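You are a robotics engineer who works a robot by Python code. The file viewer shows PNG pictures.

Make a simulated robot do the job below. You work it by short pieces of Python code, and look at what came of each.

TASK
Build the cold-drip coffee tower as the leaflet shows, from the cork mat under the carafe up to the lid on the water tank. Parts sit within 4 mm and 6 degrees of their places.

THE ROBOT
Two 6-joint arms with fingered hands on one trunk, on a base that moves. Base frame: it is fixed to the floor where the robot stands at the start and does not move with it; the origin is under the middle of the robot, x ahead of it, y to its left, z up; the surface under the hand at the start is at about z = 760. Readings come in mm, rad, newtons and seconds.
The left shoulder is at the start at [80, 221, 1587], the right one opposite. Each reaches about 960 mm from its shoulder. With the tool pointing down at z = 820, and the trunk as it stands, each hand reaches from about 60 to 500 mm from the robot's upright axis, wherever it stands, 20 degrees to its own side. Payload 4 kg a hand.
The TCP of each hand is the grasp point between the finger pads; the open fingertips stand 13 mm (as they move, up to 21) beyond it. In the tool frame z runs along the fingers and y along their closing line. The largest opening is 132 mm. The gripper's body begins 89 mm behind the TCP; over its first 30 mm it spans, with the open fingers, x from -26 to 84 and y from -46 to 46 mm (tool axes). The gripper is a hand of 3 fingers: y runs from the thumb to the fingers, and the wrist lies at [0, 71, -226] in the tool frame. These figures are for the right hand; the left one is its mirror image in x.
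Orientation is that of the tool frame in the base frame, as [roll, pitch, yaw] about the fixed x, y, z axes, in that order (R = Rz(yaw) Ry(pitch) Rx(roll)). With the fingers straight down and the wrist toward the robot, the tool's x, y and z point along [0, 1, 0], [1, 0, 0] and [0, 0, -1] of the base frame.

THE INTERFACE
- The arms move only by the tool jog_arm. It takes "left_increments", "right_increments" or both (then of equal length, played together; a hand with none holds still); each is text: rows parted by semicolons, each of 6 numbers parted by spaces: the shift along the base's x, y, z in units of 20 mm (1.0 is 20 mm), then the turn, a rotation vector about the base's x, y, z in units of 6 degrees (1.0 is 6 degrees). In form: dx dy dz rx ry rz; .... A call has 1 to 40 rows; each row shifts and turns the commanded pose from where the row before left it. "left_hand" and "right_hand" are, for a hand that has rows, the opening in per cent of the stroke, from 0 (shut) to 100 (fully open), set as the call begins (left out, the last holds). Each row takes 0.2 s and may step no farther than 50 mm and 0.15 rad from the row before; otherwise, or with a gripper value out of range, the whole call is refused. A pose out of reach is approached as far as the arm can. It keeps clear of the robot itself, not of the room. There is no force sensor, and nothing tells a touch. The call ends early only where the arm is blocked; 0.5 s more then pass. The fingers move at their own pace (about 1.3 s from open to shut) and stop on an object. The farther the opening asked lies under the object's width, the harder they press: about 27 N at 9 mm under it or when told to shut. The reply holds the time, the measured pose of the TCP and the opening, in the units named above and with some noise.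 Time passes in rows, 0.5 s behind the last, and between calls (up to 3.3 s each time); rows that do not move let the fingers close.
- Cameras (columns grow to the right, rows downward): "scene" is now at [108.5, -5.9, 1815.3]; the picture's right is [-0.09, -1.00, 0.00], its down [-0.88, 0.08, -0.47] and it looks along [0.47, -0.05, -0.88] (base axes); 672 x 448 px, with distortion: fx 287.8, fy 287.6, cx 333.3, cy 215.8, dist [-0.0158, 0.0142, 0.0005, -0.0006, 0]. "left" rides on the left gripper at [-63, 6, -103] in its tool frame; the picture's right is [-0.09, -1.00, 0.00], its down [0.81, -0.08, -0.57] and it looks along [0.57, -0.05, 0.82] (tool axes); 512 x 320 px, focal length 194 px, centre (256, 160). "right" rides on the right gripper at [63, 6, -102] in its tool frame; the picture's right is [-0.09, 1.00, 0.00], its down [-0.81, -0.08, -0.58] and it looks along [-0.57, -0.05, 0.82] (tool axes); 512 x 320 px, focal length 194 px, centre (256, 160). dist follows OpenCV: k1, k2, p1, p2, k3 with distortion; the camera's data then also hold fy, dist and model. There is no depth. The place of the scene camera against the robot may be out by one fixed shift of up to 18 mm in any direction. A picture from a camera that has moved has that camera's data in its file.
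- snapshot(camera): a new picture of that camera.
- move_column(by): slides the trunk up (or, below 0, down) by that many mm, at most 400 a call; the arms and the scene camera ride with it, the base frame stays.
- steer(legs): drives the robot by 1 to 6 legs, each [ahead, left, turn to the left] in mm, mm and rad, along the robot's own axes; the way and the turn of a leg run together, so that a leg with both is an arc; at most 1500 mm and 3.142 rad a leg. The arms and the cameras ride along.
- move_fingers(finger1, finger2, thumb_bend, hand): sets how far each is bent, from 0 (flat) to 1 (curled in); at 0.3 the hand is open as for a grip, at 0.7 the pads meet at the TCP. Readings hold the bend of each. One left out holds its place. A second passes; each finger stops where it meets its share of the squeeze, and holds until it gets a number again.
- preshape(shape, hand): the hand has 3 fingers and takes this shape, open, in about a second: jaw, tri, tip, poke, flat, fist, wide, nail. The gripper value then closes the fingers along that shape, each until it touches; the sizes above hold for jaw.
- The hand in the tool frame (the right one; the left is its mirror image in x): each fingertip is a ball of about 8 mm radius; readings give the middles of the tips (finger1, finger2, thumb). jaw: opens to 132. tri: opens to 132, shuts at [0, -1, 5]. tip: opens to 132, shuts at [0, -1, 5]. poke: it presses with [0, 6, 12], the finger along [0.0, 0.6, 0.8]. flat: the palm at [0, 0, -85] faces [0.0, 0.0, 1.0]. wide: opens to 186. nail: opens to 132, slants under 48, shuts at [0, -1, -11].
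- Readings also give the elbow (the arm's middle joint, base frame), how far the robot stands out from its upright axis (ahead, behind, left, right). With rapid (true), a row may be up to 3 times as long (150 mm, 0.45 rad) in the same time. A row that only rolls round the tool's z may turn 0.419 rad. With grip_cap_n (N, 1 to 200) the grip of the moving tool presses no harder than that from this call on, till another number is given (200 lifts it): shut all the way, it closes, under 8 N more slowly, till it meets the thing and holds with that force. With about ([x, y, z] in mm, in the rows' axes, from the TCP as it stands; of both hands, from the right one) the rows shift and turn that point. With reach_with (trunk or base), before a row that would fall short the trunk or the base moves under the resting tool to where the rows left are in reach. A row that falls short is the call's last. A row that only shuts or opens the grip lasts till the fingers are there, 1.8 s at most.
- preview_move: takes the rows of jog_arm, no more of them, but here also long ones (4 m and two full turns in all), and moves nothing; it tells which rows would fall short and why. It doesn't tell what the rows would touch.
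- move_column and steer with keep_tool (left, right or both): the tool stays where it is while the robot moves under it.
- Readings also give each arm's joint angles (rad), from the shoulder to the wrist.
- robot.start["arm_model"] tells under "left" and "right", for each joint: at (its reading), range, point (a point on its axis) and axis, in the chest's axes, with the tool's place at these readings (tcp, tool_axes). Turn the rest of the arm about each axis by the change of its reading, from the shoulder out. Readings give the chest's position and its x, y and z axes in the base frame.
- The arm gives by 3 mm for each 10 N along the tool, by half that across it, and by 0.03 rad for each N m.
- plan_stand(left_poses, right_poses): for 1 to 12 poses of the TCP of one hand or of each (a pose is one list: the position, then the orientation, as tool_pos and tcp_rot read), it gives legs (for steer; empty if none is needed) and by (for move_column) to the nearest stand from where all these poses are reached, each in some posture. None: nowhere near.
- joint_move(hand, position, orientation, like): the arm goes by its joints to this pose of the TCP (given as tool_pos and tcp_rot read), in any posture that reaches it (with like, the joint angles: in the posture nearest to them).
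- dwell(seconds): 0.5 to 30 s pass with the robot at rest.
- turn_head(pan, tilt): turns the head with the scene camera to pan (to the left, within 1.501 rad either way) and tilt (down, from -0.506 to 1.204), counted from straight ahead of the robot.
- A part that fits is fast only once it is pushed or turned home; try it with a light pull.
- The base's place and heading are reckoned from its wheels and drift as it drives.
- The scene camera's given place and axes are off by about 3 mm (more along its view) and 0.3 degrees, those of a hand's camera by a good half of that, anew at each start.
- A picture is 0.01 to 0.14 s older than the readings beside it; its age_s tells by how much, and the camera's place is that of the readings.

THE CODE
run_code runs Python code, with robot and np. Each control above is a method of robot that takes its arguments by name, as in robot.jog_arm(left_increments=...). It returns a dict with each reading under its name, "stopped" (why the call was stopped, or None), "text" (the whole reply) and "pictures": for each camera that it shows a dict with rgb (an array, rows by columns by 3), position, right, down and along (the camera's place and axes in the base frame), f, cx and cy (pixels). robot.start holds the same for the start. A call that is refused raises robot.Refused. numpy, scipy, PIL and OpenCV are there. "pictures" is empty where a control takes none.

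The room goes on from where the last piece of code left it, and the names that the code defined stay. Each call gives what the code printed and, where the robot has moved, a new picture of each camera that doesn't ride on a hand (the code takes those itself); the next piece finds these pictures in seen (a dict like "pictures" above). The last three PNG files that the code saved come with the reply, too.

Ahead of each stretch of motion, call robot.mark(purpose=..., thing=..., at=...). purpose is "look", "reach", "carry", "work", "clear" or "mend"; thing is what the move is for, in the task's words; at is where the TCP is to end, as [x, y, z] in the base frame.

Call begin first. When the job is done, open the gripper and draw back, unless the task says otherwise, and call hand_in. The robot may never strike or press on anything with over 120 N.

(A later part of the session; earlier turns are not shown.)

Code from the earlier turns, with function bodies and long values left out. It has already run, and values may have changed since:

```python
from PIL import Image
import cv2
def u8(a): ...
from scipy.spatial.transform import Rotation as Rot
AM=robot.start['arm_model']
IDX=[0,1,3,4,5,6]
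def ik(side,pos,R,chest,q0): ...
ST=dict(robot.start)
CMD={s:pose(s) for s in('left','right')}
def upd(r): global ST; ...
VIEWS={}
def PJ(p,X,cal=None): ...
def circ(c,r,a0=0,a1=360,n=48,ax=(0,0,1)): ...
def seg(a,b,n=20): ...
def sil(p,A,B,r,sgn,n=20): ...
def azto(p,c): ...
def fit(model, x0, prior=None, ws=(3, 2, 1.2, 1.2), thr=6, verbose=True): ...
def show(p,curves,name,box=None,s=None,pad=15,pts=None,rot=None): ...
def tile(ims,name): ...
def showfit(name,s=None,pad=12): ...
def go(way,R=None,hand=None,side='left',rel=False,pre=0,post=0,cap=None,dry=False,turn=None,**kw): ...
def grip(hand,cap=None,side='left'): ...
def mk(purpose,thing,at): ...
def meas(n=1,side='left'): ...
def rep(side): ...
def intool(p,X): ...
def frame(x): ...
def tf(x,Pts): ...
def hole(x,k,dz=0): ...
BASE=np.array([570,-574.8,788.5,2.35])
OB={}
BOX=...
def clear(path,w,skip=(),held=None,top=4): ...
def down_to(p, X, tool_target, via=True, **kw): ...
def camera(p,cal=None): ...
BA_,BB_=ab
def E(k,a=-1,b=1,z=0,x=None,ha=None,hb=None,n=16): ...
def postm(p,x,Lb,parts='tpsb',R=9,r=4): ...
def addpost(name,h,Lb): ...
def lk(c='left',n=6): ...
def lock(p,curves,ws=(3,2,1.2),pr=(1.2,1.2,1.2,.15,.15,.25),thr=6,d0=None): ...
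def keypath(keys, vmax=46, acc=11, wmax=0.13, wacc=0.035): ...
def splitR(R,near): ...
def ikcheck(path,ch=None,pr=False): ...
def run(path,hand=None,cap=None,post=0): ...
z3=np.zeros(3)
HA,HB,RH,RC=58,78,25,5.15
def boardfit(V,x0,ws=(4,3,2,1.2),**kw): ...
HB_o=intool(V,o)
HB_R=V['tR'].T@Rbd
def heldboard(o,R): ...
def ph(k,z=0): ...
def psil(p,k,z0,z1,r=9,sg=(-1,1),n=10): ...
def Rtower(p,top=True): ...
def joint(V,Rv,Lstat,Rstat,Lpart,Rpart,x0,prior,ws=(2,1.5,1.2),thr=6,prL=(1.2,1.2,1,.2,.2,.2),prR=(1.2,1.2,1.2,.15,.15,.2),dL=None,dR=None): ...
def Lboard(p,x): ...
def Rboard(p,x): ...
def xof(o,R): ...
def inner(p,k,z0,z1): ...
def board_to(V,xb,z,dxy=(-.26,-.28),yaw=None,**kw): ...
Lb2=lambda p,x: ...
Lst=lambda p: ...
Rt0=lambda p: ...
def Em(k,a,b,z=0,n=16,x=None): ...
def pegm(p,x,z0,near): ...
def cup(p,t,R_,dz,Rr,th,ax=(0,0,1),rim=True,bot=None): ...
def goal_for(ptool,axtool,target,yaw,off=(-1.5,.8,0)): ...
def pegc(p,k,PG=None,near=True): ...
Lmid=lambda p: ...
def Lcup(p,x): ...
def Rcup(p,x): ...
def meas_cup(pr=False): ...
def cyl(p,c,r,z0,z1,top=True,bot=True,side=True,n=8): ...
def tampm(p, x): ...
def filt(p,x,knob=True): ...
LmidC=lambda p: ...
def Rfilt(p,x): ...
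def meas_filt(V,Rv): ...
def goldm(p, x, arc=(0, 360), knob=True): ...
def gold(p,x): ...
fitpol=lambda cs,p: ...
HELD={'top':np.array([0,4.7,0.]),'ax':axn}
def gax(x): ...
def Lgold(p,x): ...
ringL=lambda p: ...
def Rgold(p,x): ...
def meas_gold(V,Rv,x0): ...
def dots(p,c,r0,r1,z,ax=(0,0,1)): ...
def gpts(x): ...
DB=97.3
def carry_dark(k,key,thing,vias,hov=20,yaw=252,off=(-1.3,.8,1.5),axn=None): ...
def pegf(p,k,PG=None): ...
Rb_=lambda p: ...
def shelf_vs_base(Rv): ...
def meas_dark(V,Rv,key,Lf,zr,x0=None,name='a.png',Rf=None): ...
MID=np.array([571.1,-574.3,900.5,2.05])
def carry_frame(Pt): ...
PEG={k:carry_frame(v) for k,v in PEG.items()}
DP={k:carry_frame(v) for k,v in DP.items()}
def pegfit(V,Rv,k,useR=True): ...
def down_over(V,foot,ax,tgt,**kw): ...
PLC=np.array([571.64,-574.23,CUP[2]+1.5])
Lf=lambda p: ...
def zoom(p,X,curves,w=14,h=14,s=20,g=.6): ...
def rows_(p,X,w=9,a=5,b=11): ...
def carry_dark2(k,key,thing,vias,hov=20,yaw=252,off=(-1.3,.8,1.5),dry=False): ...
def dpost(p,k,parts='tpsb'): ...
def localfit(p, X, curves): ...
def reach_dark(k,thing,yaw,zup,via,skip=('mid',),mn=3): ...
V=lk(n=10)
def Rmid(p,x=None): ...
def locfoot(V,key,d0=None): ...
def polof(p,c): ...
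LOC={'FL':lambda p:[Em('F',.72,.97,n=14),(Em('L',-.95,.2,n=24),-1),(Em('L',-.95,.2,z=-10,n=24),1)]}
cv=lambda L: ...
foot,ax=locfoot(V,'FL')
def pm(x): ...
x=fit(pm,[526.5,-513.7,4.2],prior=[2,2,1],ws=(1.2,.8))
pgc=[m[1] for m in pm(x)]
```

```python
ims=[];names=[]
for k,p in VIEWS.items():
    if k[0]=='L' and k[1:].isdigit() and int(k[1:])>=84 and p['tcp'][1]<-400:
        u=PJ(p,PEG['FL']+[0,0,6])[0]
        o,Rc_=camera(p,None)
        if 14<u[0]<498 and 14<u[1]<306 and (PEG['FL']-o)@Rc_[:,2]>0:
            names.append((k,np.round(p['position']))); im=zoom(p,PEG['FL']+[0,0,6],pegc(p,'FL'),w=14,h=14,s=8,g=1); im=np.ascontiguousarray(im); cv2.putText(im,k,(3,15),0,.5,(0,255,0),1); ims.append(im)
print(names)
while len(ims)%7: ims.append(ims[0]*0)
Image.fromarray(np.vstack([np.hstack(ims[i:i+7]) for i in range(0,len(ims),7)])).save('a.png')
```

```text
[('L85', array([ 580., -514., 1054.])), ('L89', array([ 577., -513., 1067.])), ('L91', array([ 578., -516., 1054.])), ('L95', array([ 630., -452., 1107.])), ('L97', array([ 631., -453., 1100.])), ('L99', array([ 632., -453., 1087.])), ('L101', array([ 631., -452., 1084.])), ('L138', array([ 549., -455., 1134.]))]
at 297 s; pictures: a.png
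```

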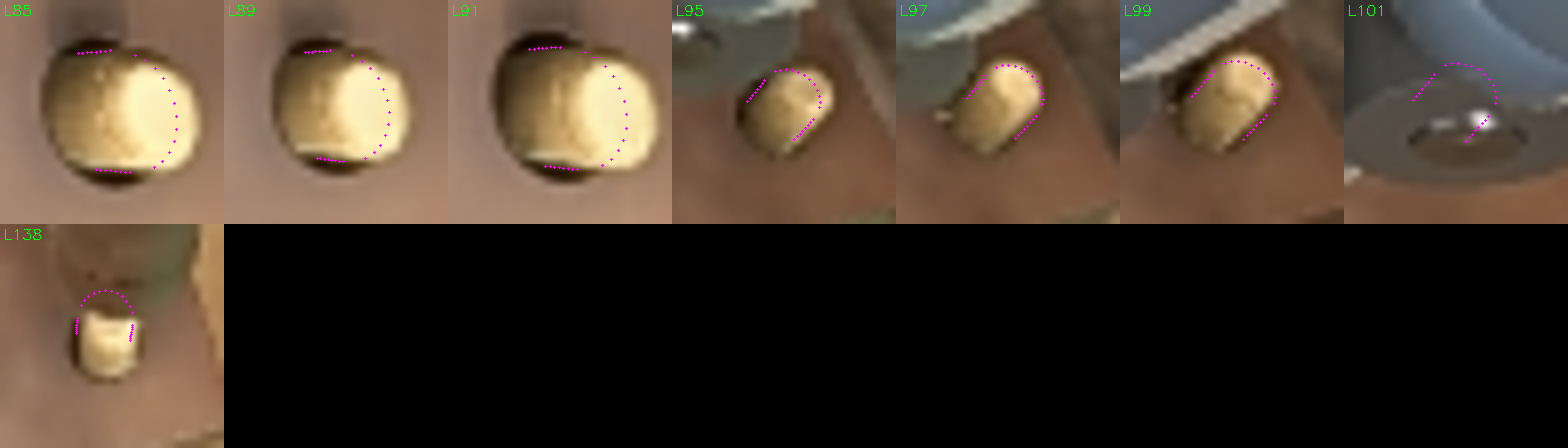

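```python
PEG['FL']=np.array([526.3,-514.4,900.5])
HELD['top']=np.array([-1.0,3,-14.5]); HELD['ax']=np.array([0,.04,-1])
down_over(V,foot,np.array([.008,0,1]),PEG['FL']+[0,0,14.3])
V=lk(n=10); Rv=lk('right',n=10)
foot,ax=locfoot(V,'FL')
lock(Rv,Rmid(Rv)+Rt0(Rv),ws=(2,1.5,1.2),pr=(.6,.6,.4,.04,.04,.06))
rows_(Rv,PEG['FL'],a=3,b=13)
tile([zoom(V,PEG['FL']+[0,0,6],pegc(V,'FL')+cv(LOC['FL'](V))+[circ(foot,9,n=30)],g=1,s=14,w=24,h=22),zoom(Rv,PEG['FL']+[0,0,30],[circ(PEG['FL'],4,n=12),circ(foot,9,n=16),circ(foot+ax*DB,9,n=16)],s=6,w=30,h=52)],'b.png')
```

```text
shift [ -1.   -2.3 -34. ] turn [ 0.   -0.46  0.  ]
6 rows left pos [ 528.75 -517.29  997.27] err [ 1.46 -0.37 -2.02] rot [ 0.2   0.5  -0.45] read-cam [0.15 0.39 0.03] w 9.3 q [-1.06  0.48  1.72 -0.42 -1.67 -2.56]
fit [-0.72  1.54  0.    0.   -0.   -0.  ] n 62 of 62 med px 0.2
fit [ 526.85 -514.4  1011.58    0.74   -0.22] n 84 of 90 med px 0.19
foot [ 526.12 -514.19  914.28] foot-peg [-0.18  0.21 13.78] lean [ 0.43 -0.13] tool [ -0.87   2.14 -14.24] [  0.18   3.39 -99.95]
fit [ 2.04  0.2  -0.41  0.01 -0.02  0.02] n 146 of 159 med px 0.2
[[306.47, 197.92], [307.0, 201.22], [307.52, 204.56], [308.24, 209.1]]
     [298 299 300 301 302 303 304 305 306 307 308 309 310 311 312 313 314 315 316]
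198  [ 64  62  60  60  61  62  46  33  20  19  30  59  91  99 103 105 109 114 123]
199  [ 73  69  68  65  60  59  56  31  10  14  27  65 109 116 125 132 142 150 153]
200  [ 80  81  86  88  78  77  84  56  23  25  31  74 155 153 147 147 149 150 153]
201  [ 87  91  98  99  80 108 141 108  41  23  31  72 156 154 147 147 148 150 156]
202  [113 123 142 138  77 120 149 122  47  22  30  66 144 158 157 157 158 159 159]
203  [143 138 144 140 103 121 147 140  55  19  27  57 129 158 164 166 165 152 150]
204  [130 140 145 145 139 142 148 146  74  56  57  62  99 107  91  72  68  65  82]
205  [114 118 121 126 131 136 141 146 127 138 132 110  57  43  36  26  17  23  64]
206  [139 138 129 121 121 120 116 123 118 111  88  71  26  14  18  38  68  64  87]
207  [ 61  64  85 111 141 135  66  45  45  39  26  23  14  14  11  68 159 148 144]
208  [ 25  25  36  48  64  62  23   7   9  10  11  14  16  17  11  64 155 158 149]
209  [ 33  32  29  28  27  29  21  16  16  15  15  17  17  18  13  36  98 122 113]
210  [ 34  33  32  32  33  33  25  18  17  15  15  16  16  17  15  27  85 134 111]
211  [33 32 32 32 33 33 28 18 15 15 15 16 16 16 16 17 38 60 48]
212  [32 31 31 31 32 32 29 17 15 15 15 16 16 16 16 16 24 23 22]
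213  [28 28 28 29 30 32 34 18 13 14 15 15 15 15 16 17 25 29 28]
at 298 s; pictures: scene, b.png
```

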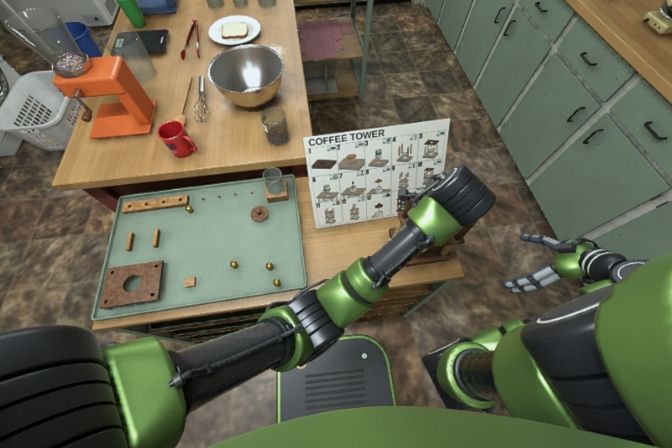

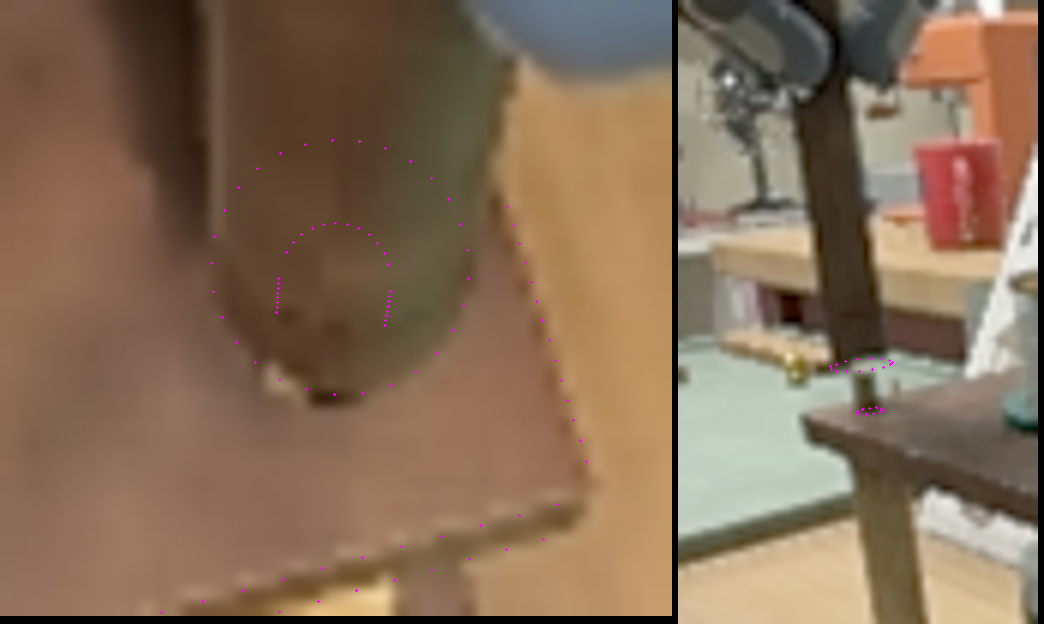

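```python
c=CMD['left'][0]; dx,dy=.15,-.2
go([c+[dx,dy,-1.0],c+[dx,dy,-6.5]],rel=True,vmax=2,acc=1.5,blend=.4)
V=lk(n=8); Rv=lk('right',n=8)
foot,ax=locfoot(V,'FL')
lock(Rv,Rmid(Rv)+Rt0(Rv),ws=(2,1.5,1.2),pr=(.6,.6,.4,.04,.04,.06))
tile([zoom(V,PEG['FL']+[0,0,6],pegc(V,'FL')+cv(LOC['FL'](V))+[circ(foot,9,n=30)],g=1,s=14,w=24,h=22),zoom(Rv,PEG['FL']+[0,0,10],None,s=16,w=20,h=18)],'b.png')
```

```text
4 rows left pos [ 529.54 -517.43  989.53] err [ 2.11 -0.31 -3.26] rot [ 0.13  0.5  -0.36] read-cam [-0.54  0.93  0.77] w 9.3 q [-1.06  0.47  1.71 -0.42 -1.65 -2.55]
fit [-1.74  1.64  0.    0.   -0.   -0.  ] n 62 of 62 med px 0.21
fit [ 526.61 -514.47 1003.79    0.73    0.05] n 85 of 90 med px 0.11
foot [ 525.9  -514.53  906.49] foot-peg [-0.4  -0.13  5.99] lean [0.42 0.03] tool [ -0.82   2.13 -14.19] [  0.02   3.45 -99.94]
fit [ 2.03  0.21 -0.46  0.   -0.02  0.03] n 146 of 159 med px 0.2
at 299 s; pictures: scene, b.png
```

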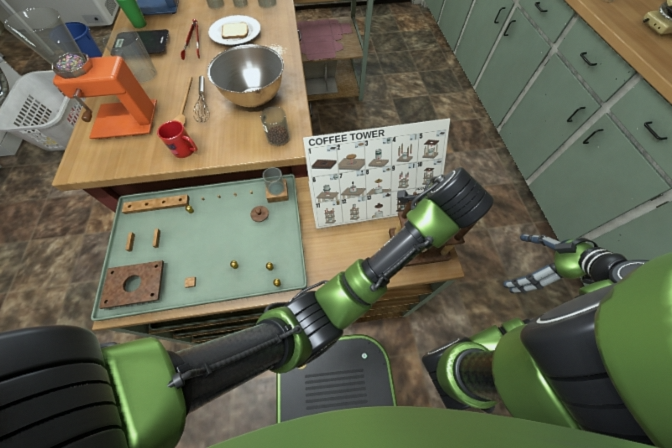

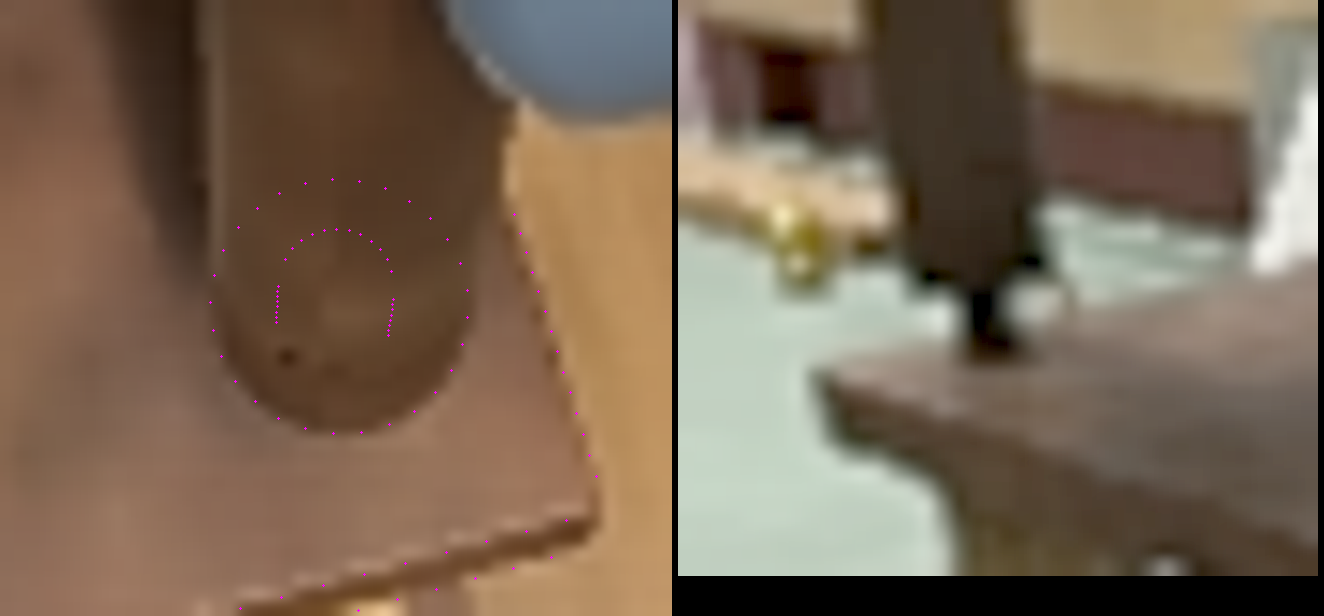

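```python
c=CMD['left'][0]
go([c+[0,0,-9.0]],rel=True,vmax=4,acc=2)
V=lk(n=8); Rv=lk('right',n=8)
foot,ax=locfoot(V,'FL')
lock(Rv,Rmid(Rv)+Rt0(Rv),ws=(2,1.5,1.2),pr=(.6,.6,.4,.04,.04,.06))
tile([zoom(V,PEG['FL']+[0,0,6],pegc(V,'FL')+cv(LOC['FL'](V))+[circ(foot,9,n=30)],g=1,s=14,w=24,h=22),zoom(Rv,PEG['FL']+[0,0,10],None,s=16,w=20,h=18)],'b.png')
print(BOX['b2'],OB['cap1'],OB['tank'],OB['lid'])
```

```text
4 rows left pos [ 527.65 -518.03  983.13] err [ 0.22 -0.91 -0.66] rot [ 0.11  0.43 -0.47] read-cam [-0.05  1.33 -0.03] w 7.6 q [-1.06  0.46  1.7  -0.42 -1.63 -2.54]
fit [-0.51 -2.82  0.    1.48  0.   -0.  ] n 62 of 62 med px 0.17
fit [ 525.93 -517.63  995.51   -0.2    -3.1 ] n 88 of 90 med px 0.18
foot [ 526.12 -514.61  898.21] foot-peg [-0.18 -0.21 -2.29] lean [-0.11 -1.78] tool [ -0.42   1.99 -13.81] [  0.85   4.03 -99.96]
fit [ 2.13  0.07 -0.45  0.01 -0.02  0.03] n 147 of 159 med px 0.19
([523, 281, 790.3, 3.2], [58, 78, 5]) [(np.float64(764.4571789212837), np.float64(155.59267873505044), 11, 767, 800)] [(807, -134, 28, 790, 872), (807, -134, 45, 767, 795)] [(728, -74, 29, 767, 778), (728, -74, 8, 767, 803)]
at 301 s; pictures: scene, b.png
```

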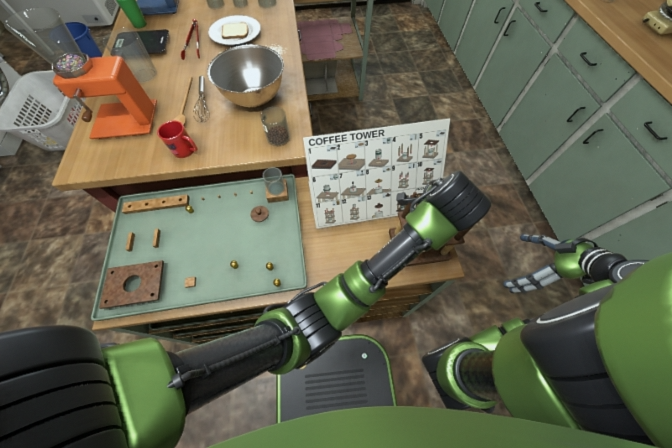

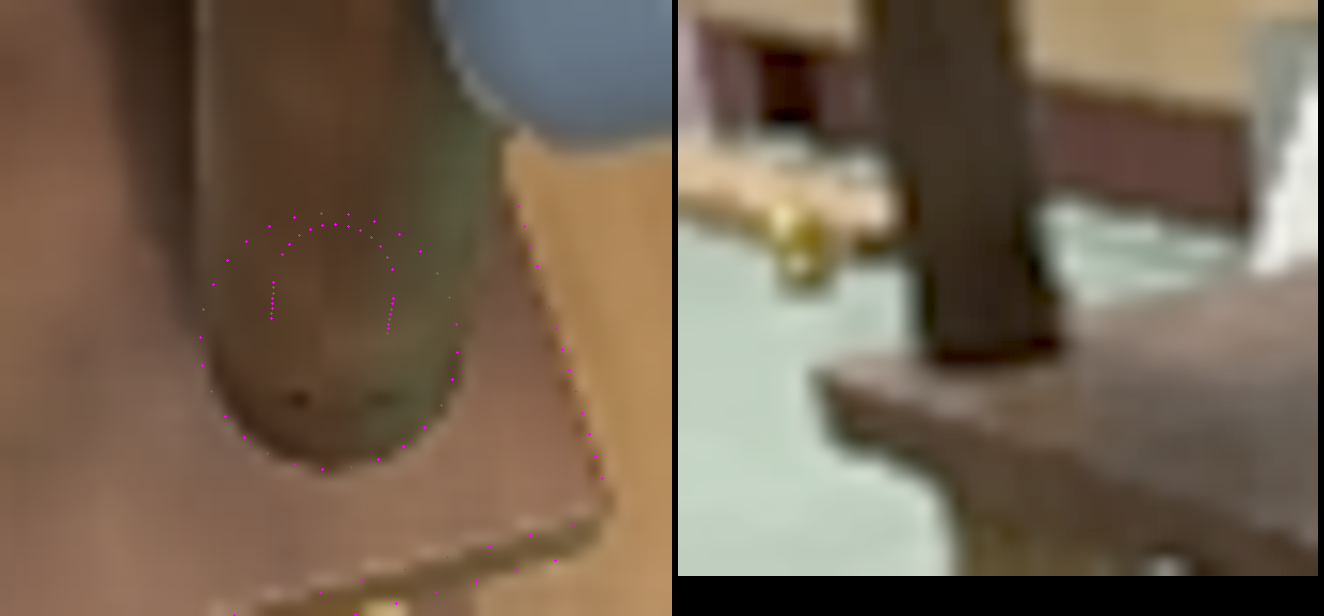

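```python
ch=np.array(ST['chest position']); print(ch)
def tryik(pos,R,dz,q0):
    q,e=ik('left',np.array(pos,float),R,ch+[0,0,dz],q0); return q,e
qn=np.array(ST['left_joint angles'])
def chain(keys,dz):
    path=keypath(keys); q=qn.copy(); Es=[];Q=[]
    for p_,R_ in path:
        q,e=ik('left',p_,R_,ch+[0,0,dz],q); Es.append(e); Q.append(q[IDX])
    Q=np.array(Q); print(dz,len(path),'err %.1f at %d'%(max(Es),np.argmax(Es)),'min',Q.min(0).round(2),'max',Q.max(0).round(2),'dq',np.abs(np.diff(Q,axis=0)).max().round(2)); return path,Q
t4=np.array([0,4,0.])
print([AM['left']['range'][i] for i in IDX])
for dz in (80,100,115,130):
    chain([([527,-517,983+dz],252,z3),([600,-250,1040],295,z3),([570,120,900],390,t4),([523,278,835],451,t4),([522,281,812],453.3,t4),([522,281,795],453.3,t4)],dz)
print(HB_o,HB_R)
```

```text
[ 141.9 -278.5 1374. ]
[[-1.8675, 1.8675], [-1.15192, 2.16421], [0.03491, 2.56563], [-2.86234, 2.86234], [-2.00713, 2.00713], [-3.00197, 3.00197]]
80 35 err 5.5 at 30 min [-1.06 -0.05  1.03 -0.73 -2.01 -2.54] max [ 0.72  0.44  2.12 -0.45 -1.6  -0.68] dq 0.09
100 35 err 0.0 at 25 min [-1.06 -0.06  0.93 -0.72 -1.98 -2.54] max [ 0.72  0.44  2.08 -0.45 -1.6  -0.64] dq 0.09
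115 35 err 0.0 at 27 min [-1.06 -0.07  0.84 -0.71 -1.94 -2.54] max [ 0.72  0.44  2.04 -0.45 -1.6  -0.61] dq 0.1
130 35 err 0.0 at 34 min [-1.06 -0.08  0.74 -0.71 -1.9  -2.54] max [ 0.72  0.44  2.01 -0.45 -1.6  -0.58] dq 0.12
[ 0.35 -0.89 -2.41] [[-0.    1.    0.07]
 [ 1.    0.    0.01]
 [ 0.01  0.07 -1.  ]]
at 301 s; pictures: none, as the robot has not moved
```

```python
mk('clear','dark post 4',[528,-517,1091]); grip(30)
PEG['FL']=np.array([526.2,-514.5,900.5]); addpost('dFL',PEG['FL'],DB); DP['FL']=np.array([526.2,-514.5,997.8])
r=robot.move_column(by=110); upd(r); print(ST['chest position'])
CMD['left']=(CMD['left'][0]+[0,0,np.array(ST['chest position'])[2]-ch[2]],CMD['left'][1]); CMD['right']=meas(1,'right'); rep('left'); print(CMD['right'])
V=lk(n=10); Rv=lk('right',n=10)
Image.fromarray(u8(V['rgb'])[::-1,::-1]).resize((1536,960),Image.BICUBIC).save('a.png')
Image.fromarray(u8(Rv['rgb'])[::-1,::-1]).resize((1536,960),Image.BICUBIC).save('b.png')
```

```text
left pos [ 527.84 -516.73  982.  ] err [ 0.4   0.39 -1.79] rot [ 0.19  0.56 -0.36] read-cam [ 1.36 -0.17  0.  ] w 39.4 q [-1.06  0.46  1.7  -0.42 -1.63 -2.54]
[[-12.4, 27.4, 5.0], [12.1, 27.4, 5.1], [0.0, -29.2, 3.8]]
[141.8, -278.4, 1484.9]
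left pos [ 528.1  -516.93 1090.48] err [ 0.66  0.19 -4.21] rot [ 0.08  0.46 -0.37] read-cam [-0.5   0.33  0.42] w 39.6 q [-1.06  0.45  1.7  -0.42 -1.62 -2.54]
(array([ 444.61, -761.5 , 1034.1 ]), array([[-0.5 , -0.82,  0.29],
       [-0.71,  0.57,  0.41],
       [-0.5 ,  0.  , -0.87]]))
at 304 s; pictures: scene, a.png, b.png
```

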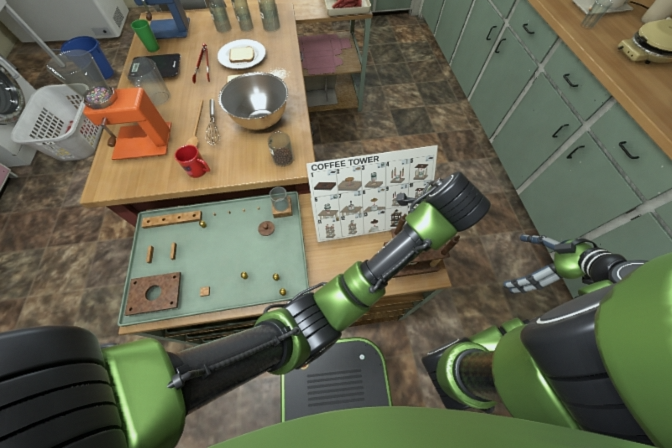

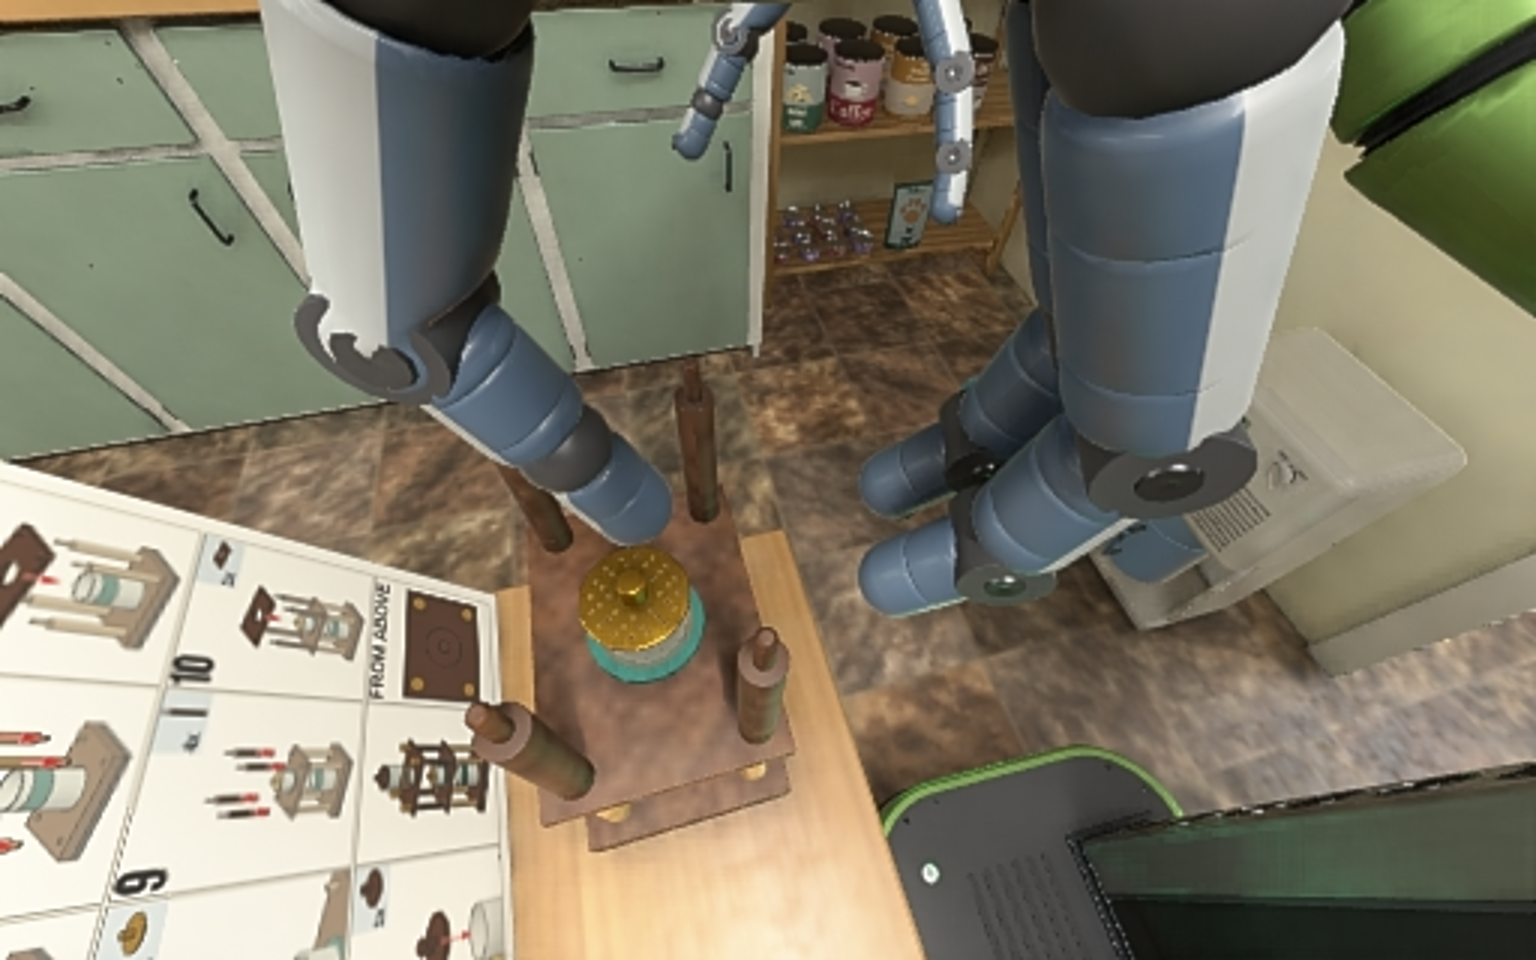

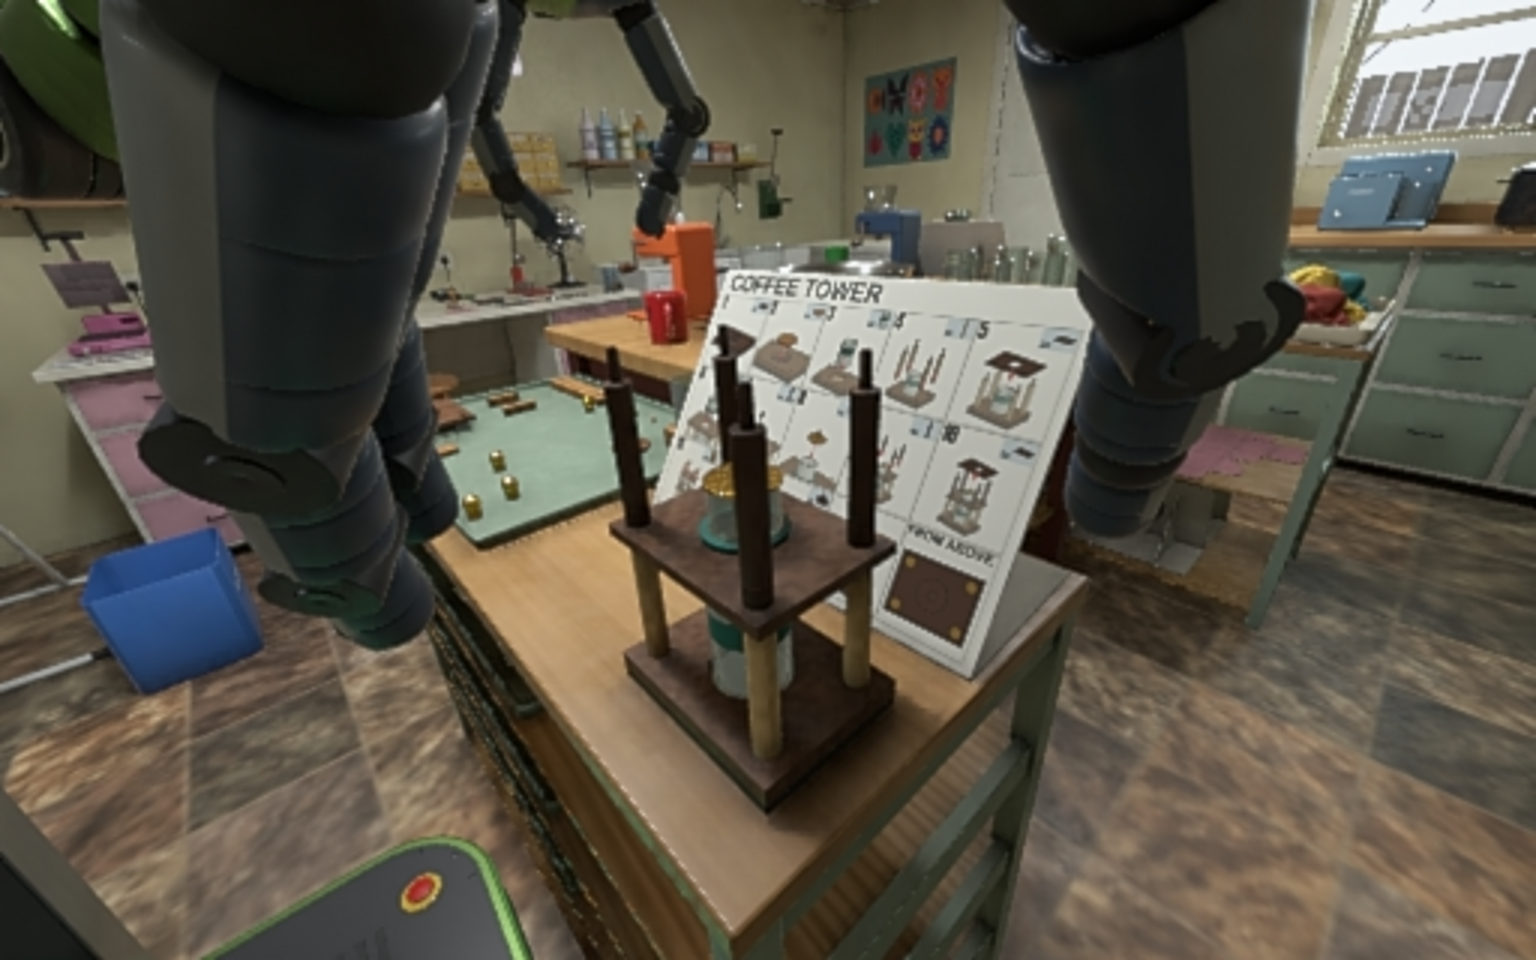

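```python
KS=['FL','BL','BR','FR']
def Rmid(p,x=None):
    x=MID if x is None else x
    e=lambda k,a,b,z=0,n=10:Em(k,a,b,z,n,x)
    return [e('R',-.45,.45,-10),e('R',-.55,.6),e('F',-.6,.7),e('B',-.6,-.05),e('L',-.5,-.1,n=6),tf(x,seg([HA,-HB,-2],[HA,-HB,-8],4)),tf(x,seg([-HA,HB,-2],[-HA,HB,-8],4))]
def Rbase(p):
    return [E('R',-.9,.9),E('F',-.9,.9),tf(BASE,seg([BA_,-BB_,-2],[BA_,-BB_,-16],5)),tf(BASE,seg([-BA_,BB_,-2],[-BA_,BB_,-16],5))]
def Rdark(p,P4,zs,ks=KS):
    out=[]
    for k in ks:
        c=np.array([*P4[k][:2],zs]); lo={'FL':-80,'BL':-45,'BR':-70,'FR':-35}[k]
        out+=[sil(p,c+[0,0,lo],c+[0,0,-3],9,s_,10) for s_ in((-1,1))]+[sil(p,c+[0,0,5],c+[0,0,18],4,s_,5) for s_ in(-1,1)]+[circ(c,9,azto(p,c)+100,azto(p,c)+140,3),circ(c,9,azto(p,c)+220,azto(p,c)+260,3)]
    return out
Lm=lambda p:[Em('F',-.7,.3),Em('B',-.5,.3),(Em('L',-.95,.95,n=24),-1),(Em('L',-.95,.95,z=-10,n=24),1),circ(PLC,25.4,-60,200,30)]
lock(V,Lm(V),ws=(4,3,2,1.2),pr=(1.5,1.5,1.5,.15,.15,.2)); lock(Rv,Rmid(Rv)+Rbase(Rv),ws=(3,2,1.5,1.2),pr=(1.5,1.5,1.5,.1,.1,.15))
def m4(x):
    P4={k:x[2*i:2*i+2] for i,k in enumerate(KS)}; out=[(Rv,c) for c in Rdark(Rv,P4,x[8])]
    for k in('FL','BL','FR'): out+=postm(V,[*P4[k],x[8],0,0],x[8]-MID[2])
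    return out
x=fit(m4,[*np.concatenate([PEG[k][:2] for k in KS]),997.8],prior=[1.5]*8+[2],ws=(3,2,1.2))
for i,k in enumerate(KS): print(k,x[2*i:2*i+2],x[2*i:2*i+2]-hole(MID,k)[:2])
a=show(V,cv(Lm(V))+[m[1] for m in m4(x) if m[0] is V],None,s=5); b=show(Rv,Rmid(Rv)+Rbase(Rv)+[m[1] for m in m4(x) if m[0] is Rv],None,s=5); tile([a,b],'a.png')
```

```text
fit [-0.9   1.    0.95  0.   -0.06 -0.18] n 102 of 110 med px 0.19
fit [-0.88  0.79  0.5   0.04  0.01  0.01] n 80 of 96 med px 0.1
fit [ 525.84 -514.18  610.89 -509.99  619.66 -631.74  530.37 -638.32  997.13] n 384 of 414 med px 0.2
FL [ 525.84 -514.18] [-1.07 -0.34]
BL [ 610.89 -509.99] [0.04 0.85]
BR [ 619.66 -631.74] [4.37 3.01]
FR [ 530.37 -638.32] [-0.97 -0.56]
at 304 s; pictures: a.png
```

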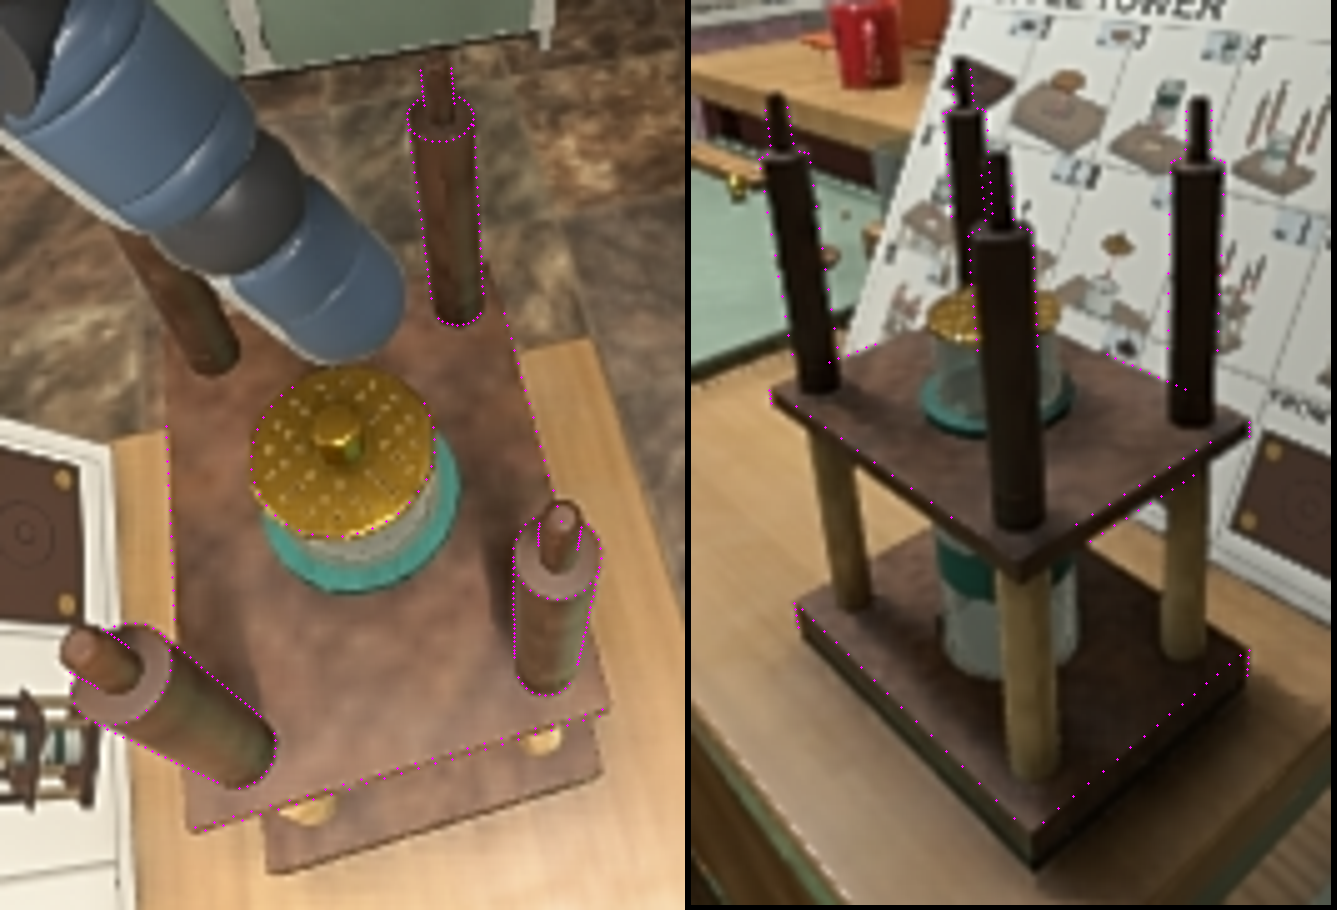

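```python
DP={'FL':np.array([525.85,-514.2,997.3]),'BL':np.array([610.9,-510.0,997.3]),'BR':np.array([615.0,-635.8,997.3]),'FR':np.array([530.35,-638.3,997.3])}
TOP=[570.55,-574.5,1007.3,2.08]
c,Rc=CMD['left']; y0,t0=splitR(Rc,260)
g=np.array([522.5,280.8,816])+[-1.3,.8,0]
path=keypath([(c,y0,t0),([600,-250,1045],295,z3),([570,120,905],390,t4),([g[0]+1,g[1]-4,838],451,t4),(g,453.3,t4)])
ikcheck(path); assert clear(path,128)>3
mk('reach','top shelf',g-[0,0,23]); run(path,hand=97)
V=lk(n=8)
Image.fromarray(u8(V['rgb'])[::-1,::-1]).resize((1536,960),Image.BICUBIC).save('a.png')
xb=boardfit(V,[522.5,280.8,795.5,3.3,0,0]); showfit('b.png',s=3); print(intool(V,xb[:3]))
```

```text
rows 33 max err 0.0 at 27 min j4 0.98 min j6 -1.96 j7 -2.54..-0.66 max dq 0.09
clear [('b2', 11.7, 33), ('dBL', 56.6, 3), ('dFL', 85.9, 3), ('cap2', 105.8, 21)]
33 rows left pos [521.58 280.25 814.14] err [ 0.38 -1.35 -1.86] rot [-0.04 -0.15 -0.27] read-cam [ 2.62  1.25 -0.44] w 127.1 q [ 0.72  0.35  1.01 -0.47 -1.88 -0.67]
fit [521.93 278.4  796.27   3.32  -0.08  -0.06] n 188 of 196 med px 0.19
[-3.09  0.21 17.71]
at 312 s; pictures: scene, a.png, b.png
```

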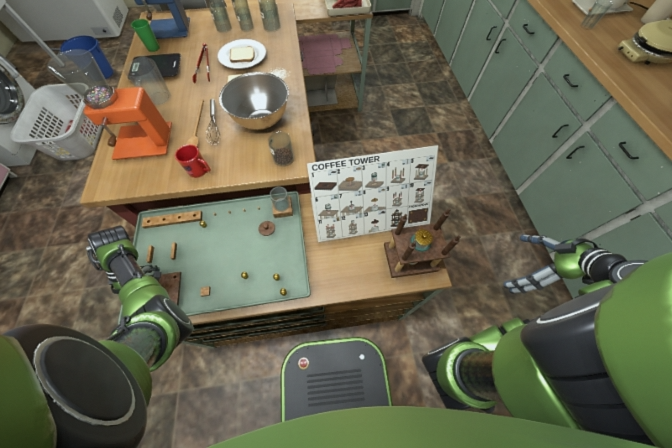

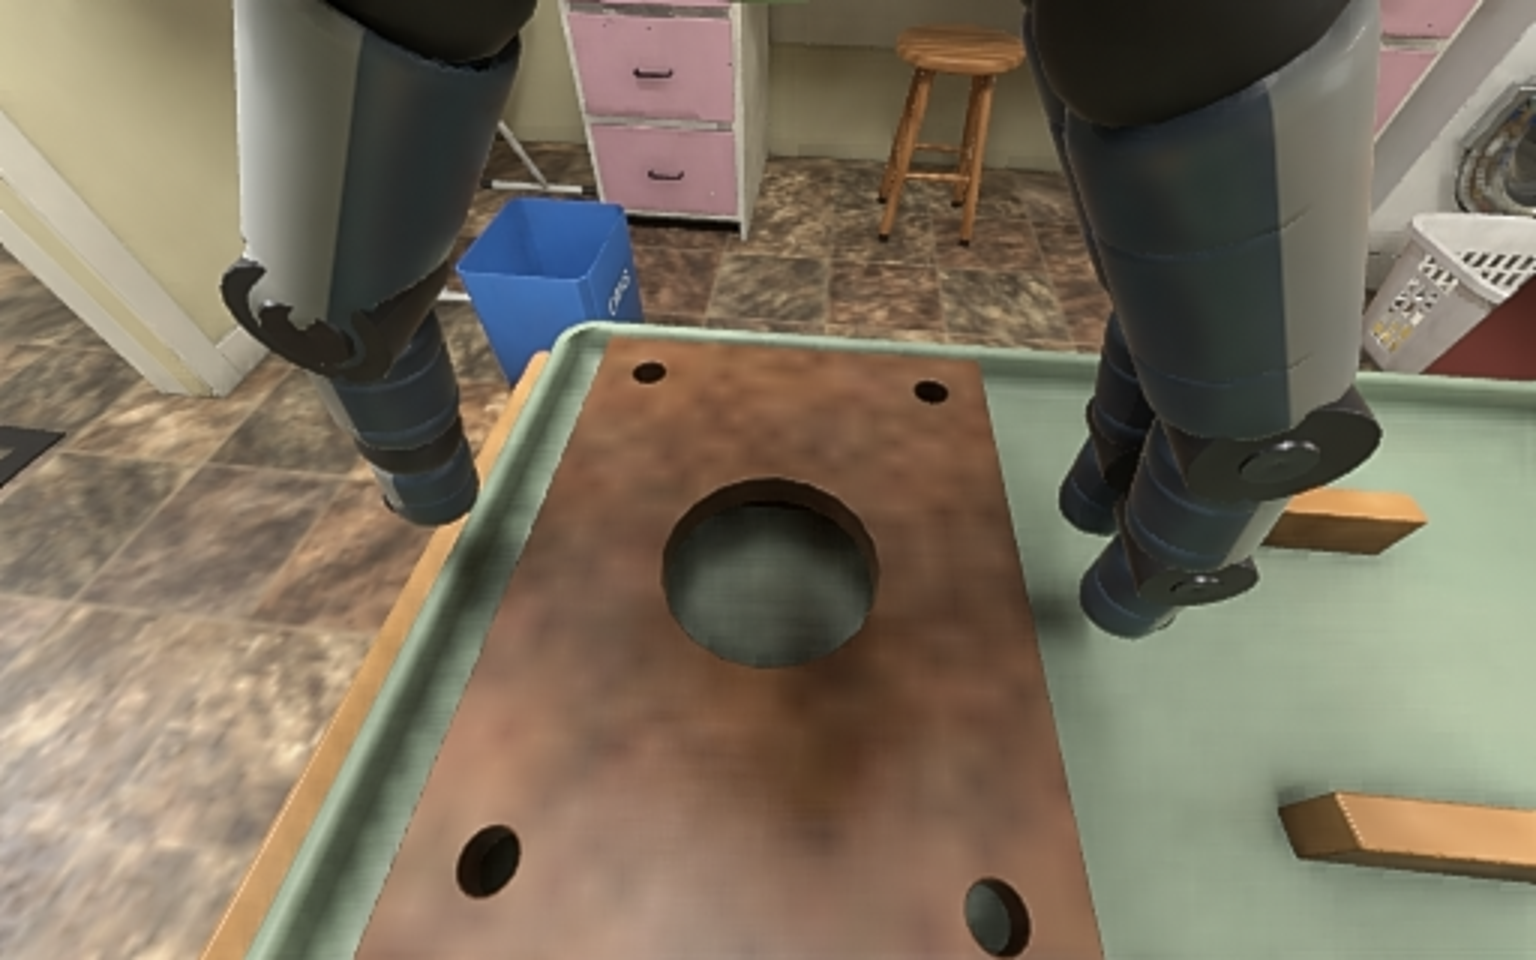

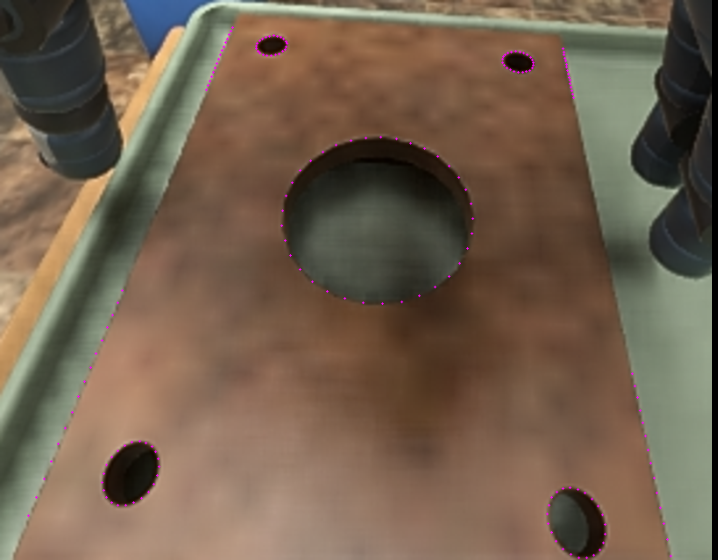

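```python
p=VIEWS['R139']; 
X=np.array([462,-222,768.]); 
cs=[seg([452,-235,z],[700,-225,z],30) for z in (760,)]
im=zoom(p,X+[40,0,0],None,w=40,h=22,s=14,g=.8); Image.fromarray(im).save('a.png')
u=PJ(p,np.array([X+[40,0,0]]))[0].round().astype(int); print(u, PJ(p,np.array([X,X+[0,0,10]])))
print(p['rgb'][u[1]-12:u[1]+10,u[0]-8].round().astype(int).tolist())
```

```text
[349 170] [[363.3  165.88]
 [364.24 168.98]]
[[191, 153, 104], [190, 150, 101], [190, 151, 102], [191, 153, 105], [193, 156, 109], [195, 157, 111], [197, 158, 111], [196, 158, 110], [190, 153, 104], [181, 144, 96], [182, 145, 98], [185, 150, 104], [185, 154, 112], [128, 104, 71], [57, 43, 20], [46, 39, 20], [47, 44, 27], [51, 52, 35], [96, 104, 86], [174, 188, 169], [166, 183, 163], [160, 178, 158]]
at 312 s; pictures: a.png
```

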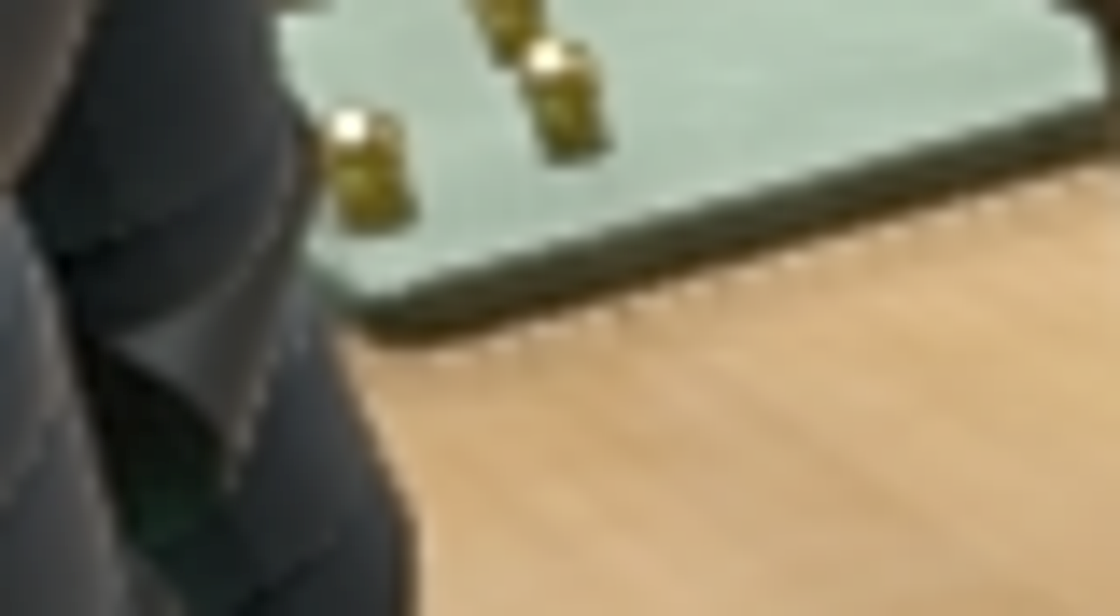

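```python
down_to(V,xb[:3],(-.3,-.5,-2.2),vmax=10,acc=4); grip(70,cap=20)
V=lk(n=8); xb=boardfit(V,[*(V['tcp']+V['tR']@[-.3,-.5,-2.2]),3.3,0,0],holes=['FL','BL']); showfit('b.png',s=3)
o,Rb_=frame(xb); HB_o=intool(V,o); HB_R=V['tR'].T@Rb_; print(HB_o,HB_R)
```

```text
d [  0.83  -1.37 -20.05]
5 rows left pos [523.08 278.65 793.55] err [ 1.05 -1.58 -2.4 ] rot [-0.1  -0.23 -0.31] read-cam [-0.78  1.35 -1.15] w 127.1 q [ 0.72  0.38  0.91 -0.46 -1.81 -0.63]
left pos [523.03 278.75 793.45] err [ 1.   -1.48 -2.5 ] rot [-0.1  -0.26 -0.32] read-cam [-0.83  1.45 -1.15] w 110.9 q [ 0.72  0.38  0.91 -0.46 -1.81 -0.63]
[[-12.6, 65.2, 4.9], [11.5, 65.3, 6.1], [-0.2, -63.1, 4.3]]
fit [523.23 279.19 796.     3.21  -0.16   0.24] n 146 of 148 med px 0.19
[ 0.6   0.24 -2.51] [[ 0.    1.    0.07]
 [ 1.   -0.    0.01]
 [ 0.01  0.07 -1.  ]]
at 315 s; pictures: scene, b.png
```

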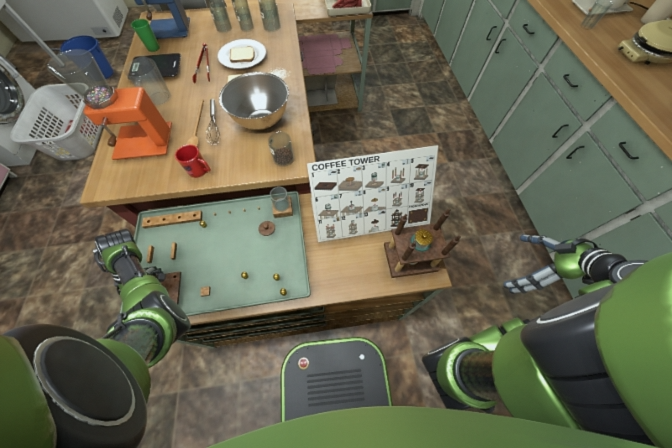

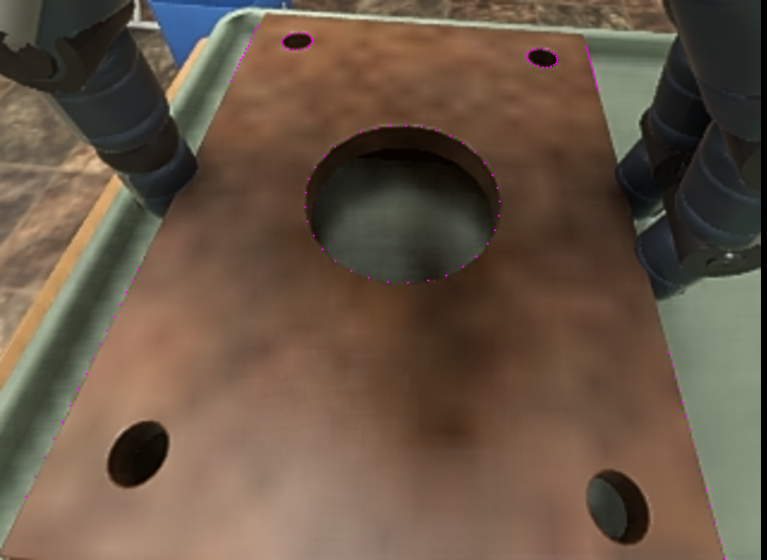

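```python
b2box=BOX.pop('b2')
Rt=Rot.from_rotvec([0,0,np.radians(TOP[3]+180)]).as_matrix()@HB_R.T
g=np.array([TOP[0],TOP[1],TOP[2]+33])-Rt@HB_o+[-1,.5,2]
y1,t1=splitR(Rt,272); c,Rc=CMD['left']; y0,t0=splitR(Rc,453); print(g,y1,t1,y0,t0)
path=keypath([(c,y0,t0),([c[0],c[1]-2,c[2]+40],y0-1,t0),([570,120,915],390,t4),([590,-250,1050],297,t1),([g[0]+1,g[1]+50,g[2]+8],y1+1,t1),(g,y1,t1)],vmax=42,acc=8,wmax=.12,wacc=.03)
ikcheck(path); m=clear(path,112,held=heldboard(HB_o,HB_R)); assert m>6
mk('carry','top shelf',g-[0,0,33]); run(path)
V=lk(n=10); Rv=lk('right',n=10)
Image.fromarray(u8(V['rgb'])[::-1,::-1]).resize((1536,960),Image.BICUBIC).save('a.png')
Image.fromarray(zoom(Rv,np.array([570,-574,990]),None,w=70,h=60,s=7,g=.8)).save('b.png')
```

```text
[ 569.75 -573.57 1039.75] 271.86442107160946 [-0.5   4.03 -0.  ] 453.29999999999995 [-0.  4.  0.]
rows 38 max err 0.0 at 3 min j4 0.93 min j6 -1.99 j7 -2.26..-0.63 max dq 0.1
clear [('dBL', 12.5, 38), ('dBR', 12.5, 38), ('dFR', 12.5, 38), ('dFL', 12.5, 38)]
38 rows left pos [ 570.57 -574.69 1034.77] err [ 0.82 -1.12 -4.98] rot [ 0.02  0.11 -0.35] read-cam [-0.77  1.69  0.53] w 110.8 q [-1.06  0.58  1.3  -0.57 -1.49 -2.09]
at 323 s; pictures: scene, a.png, b.png
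```

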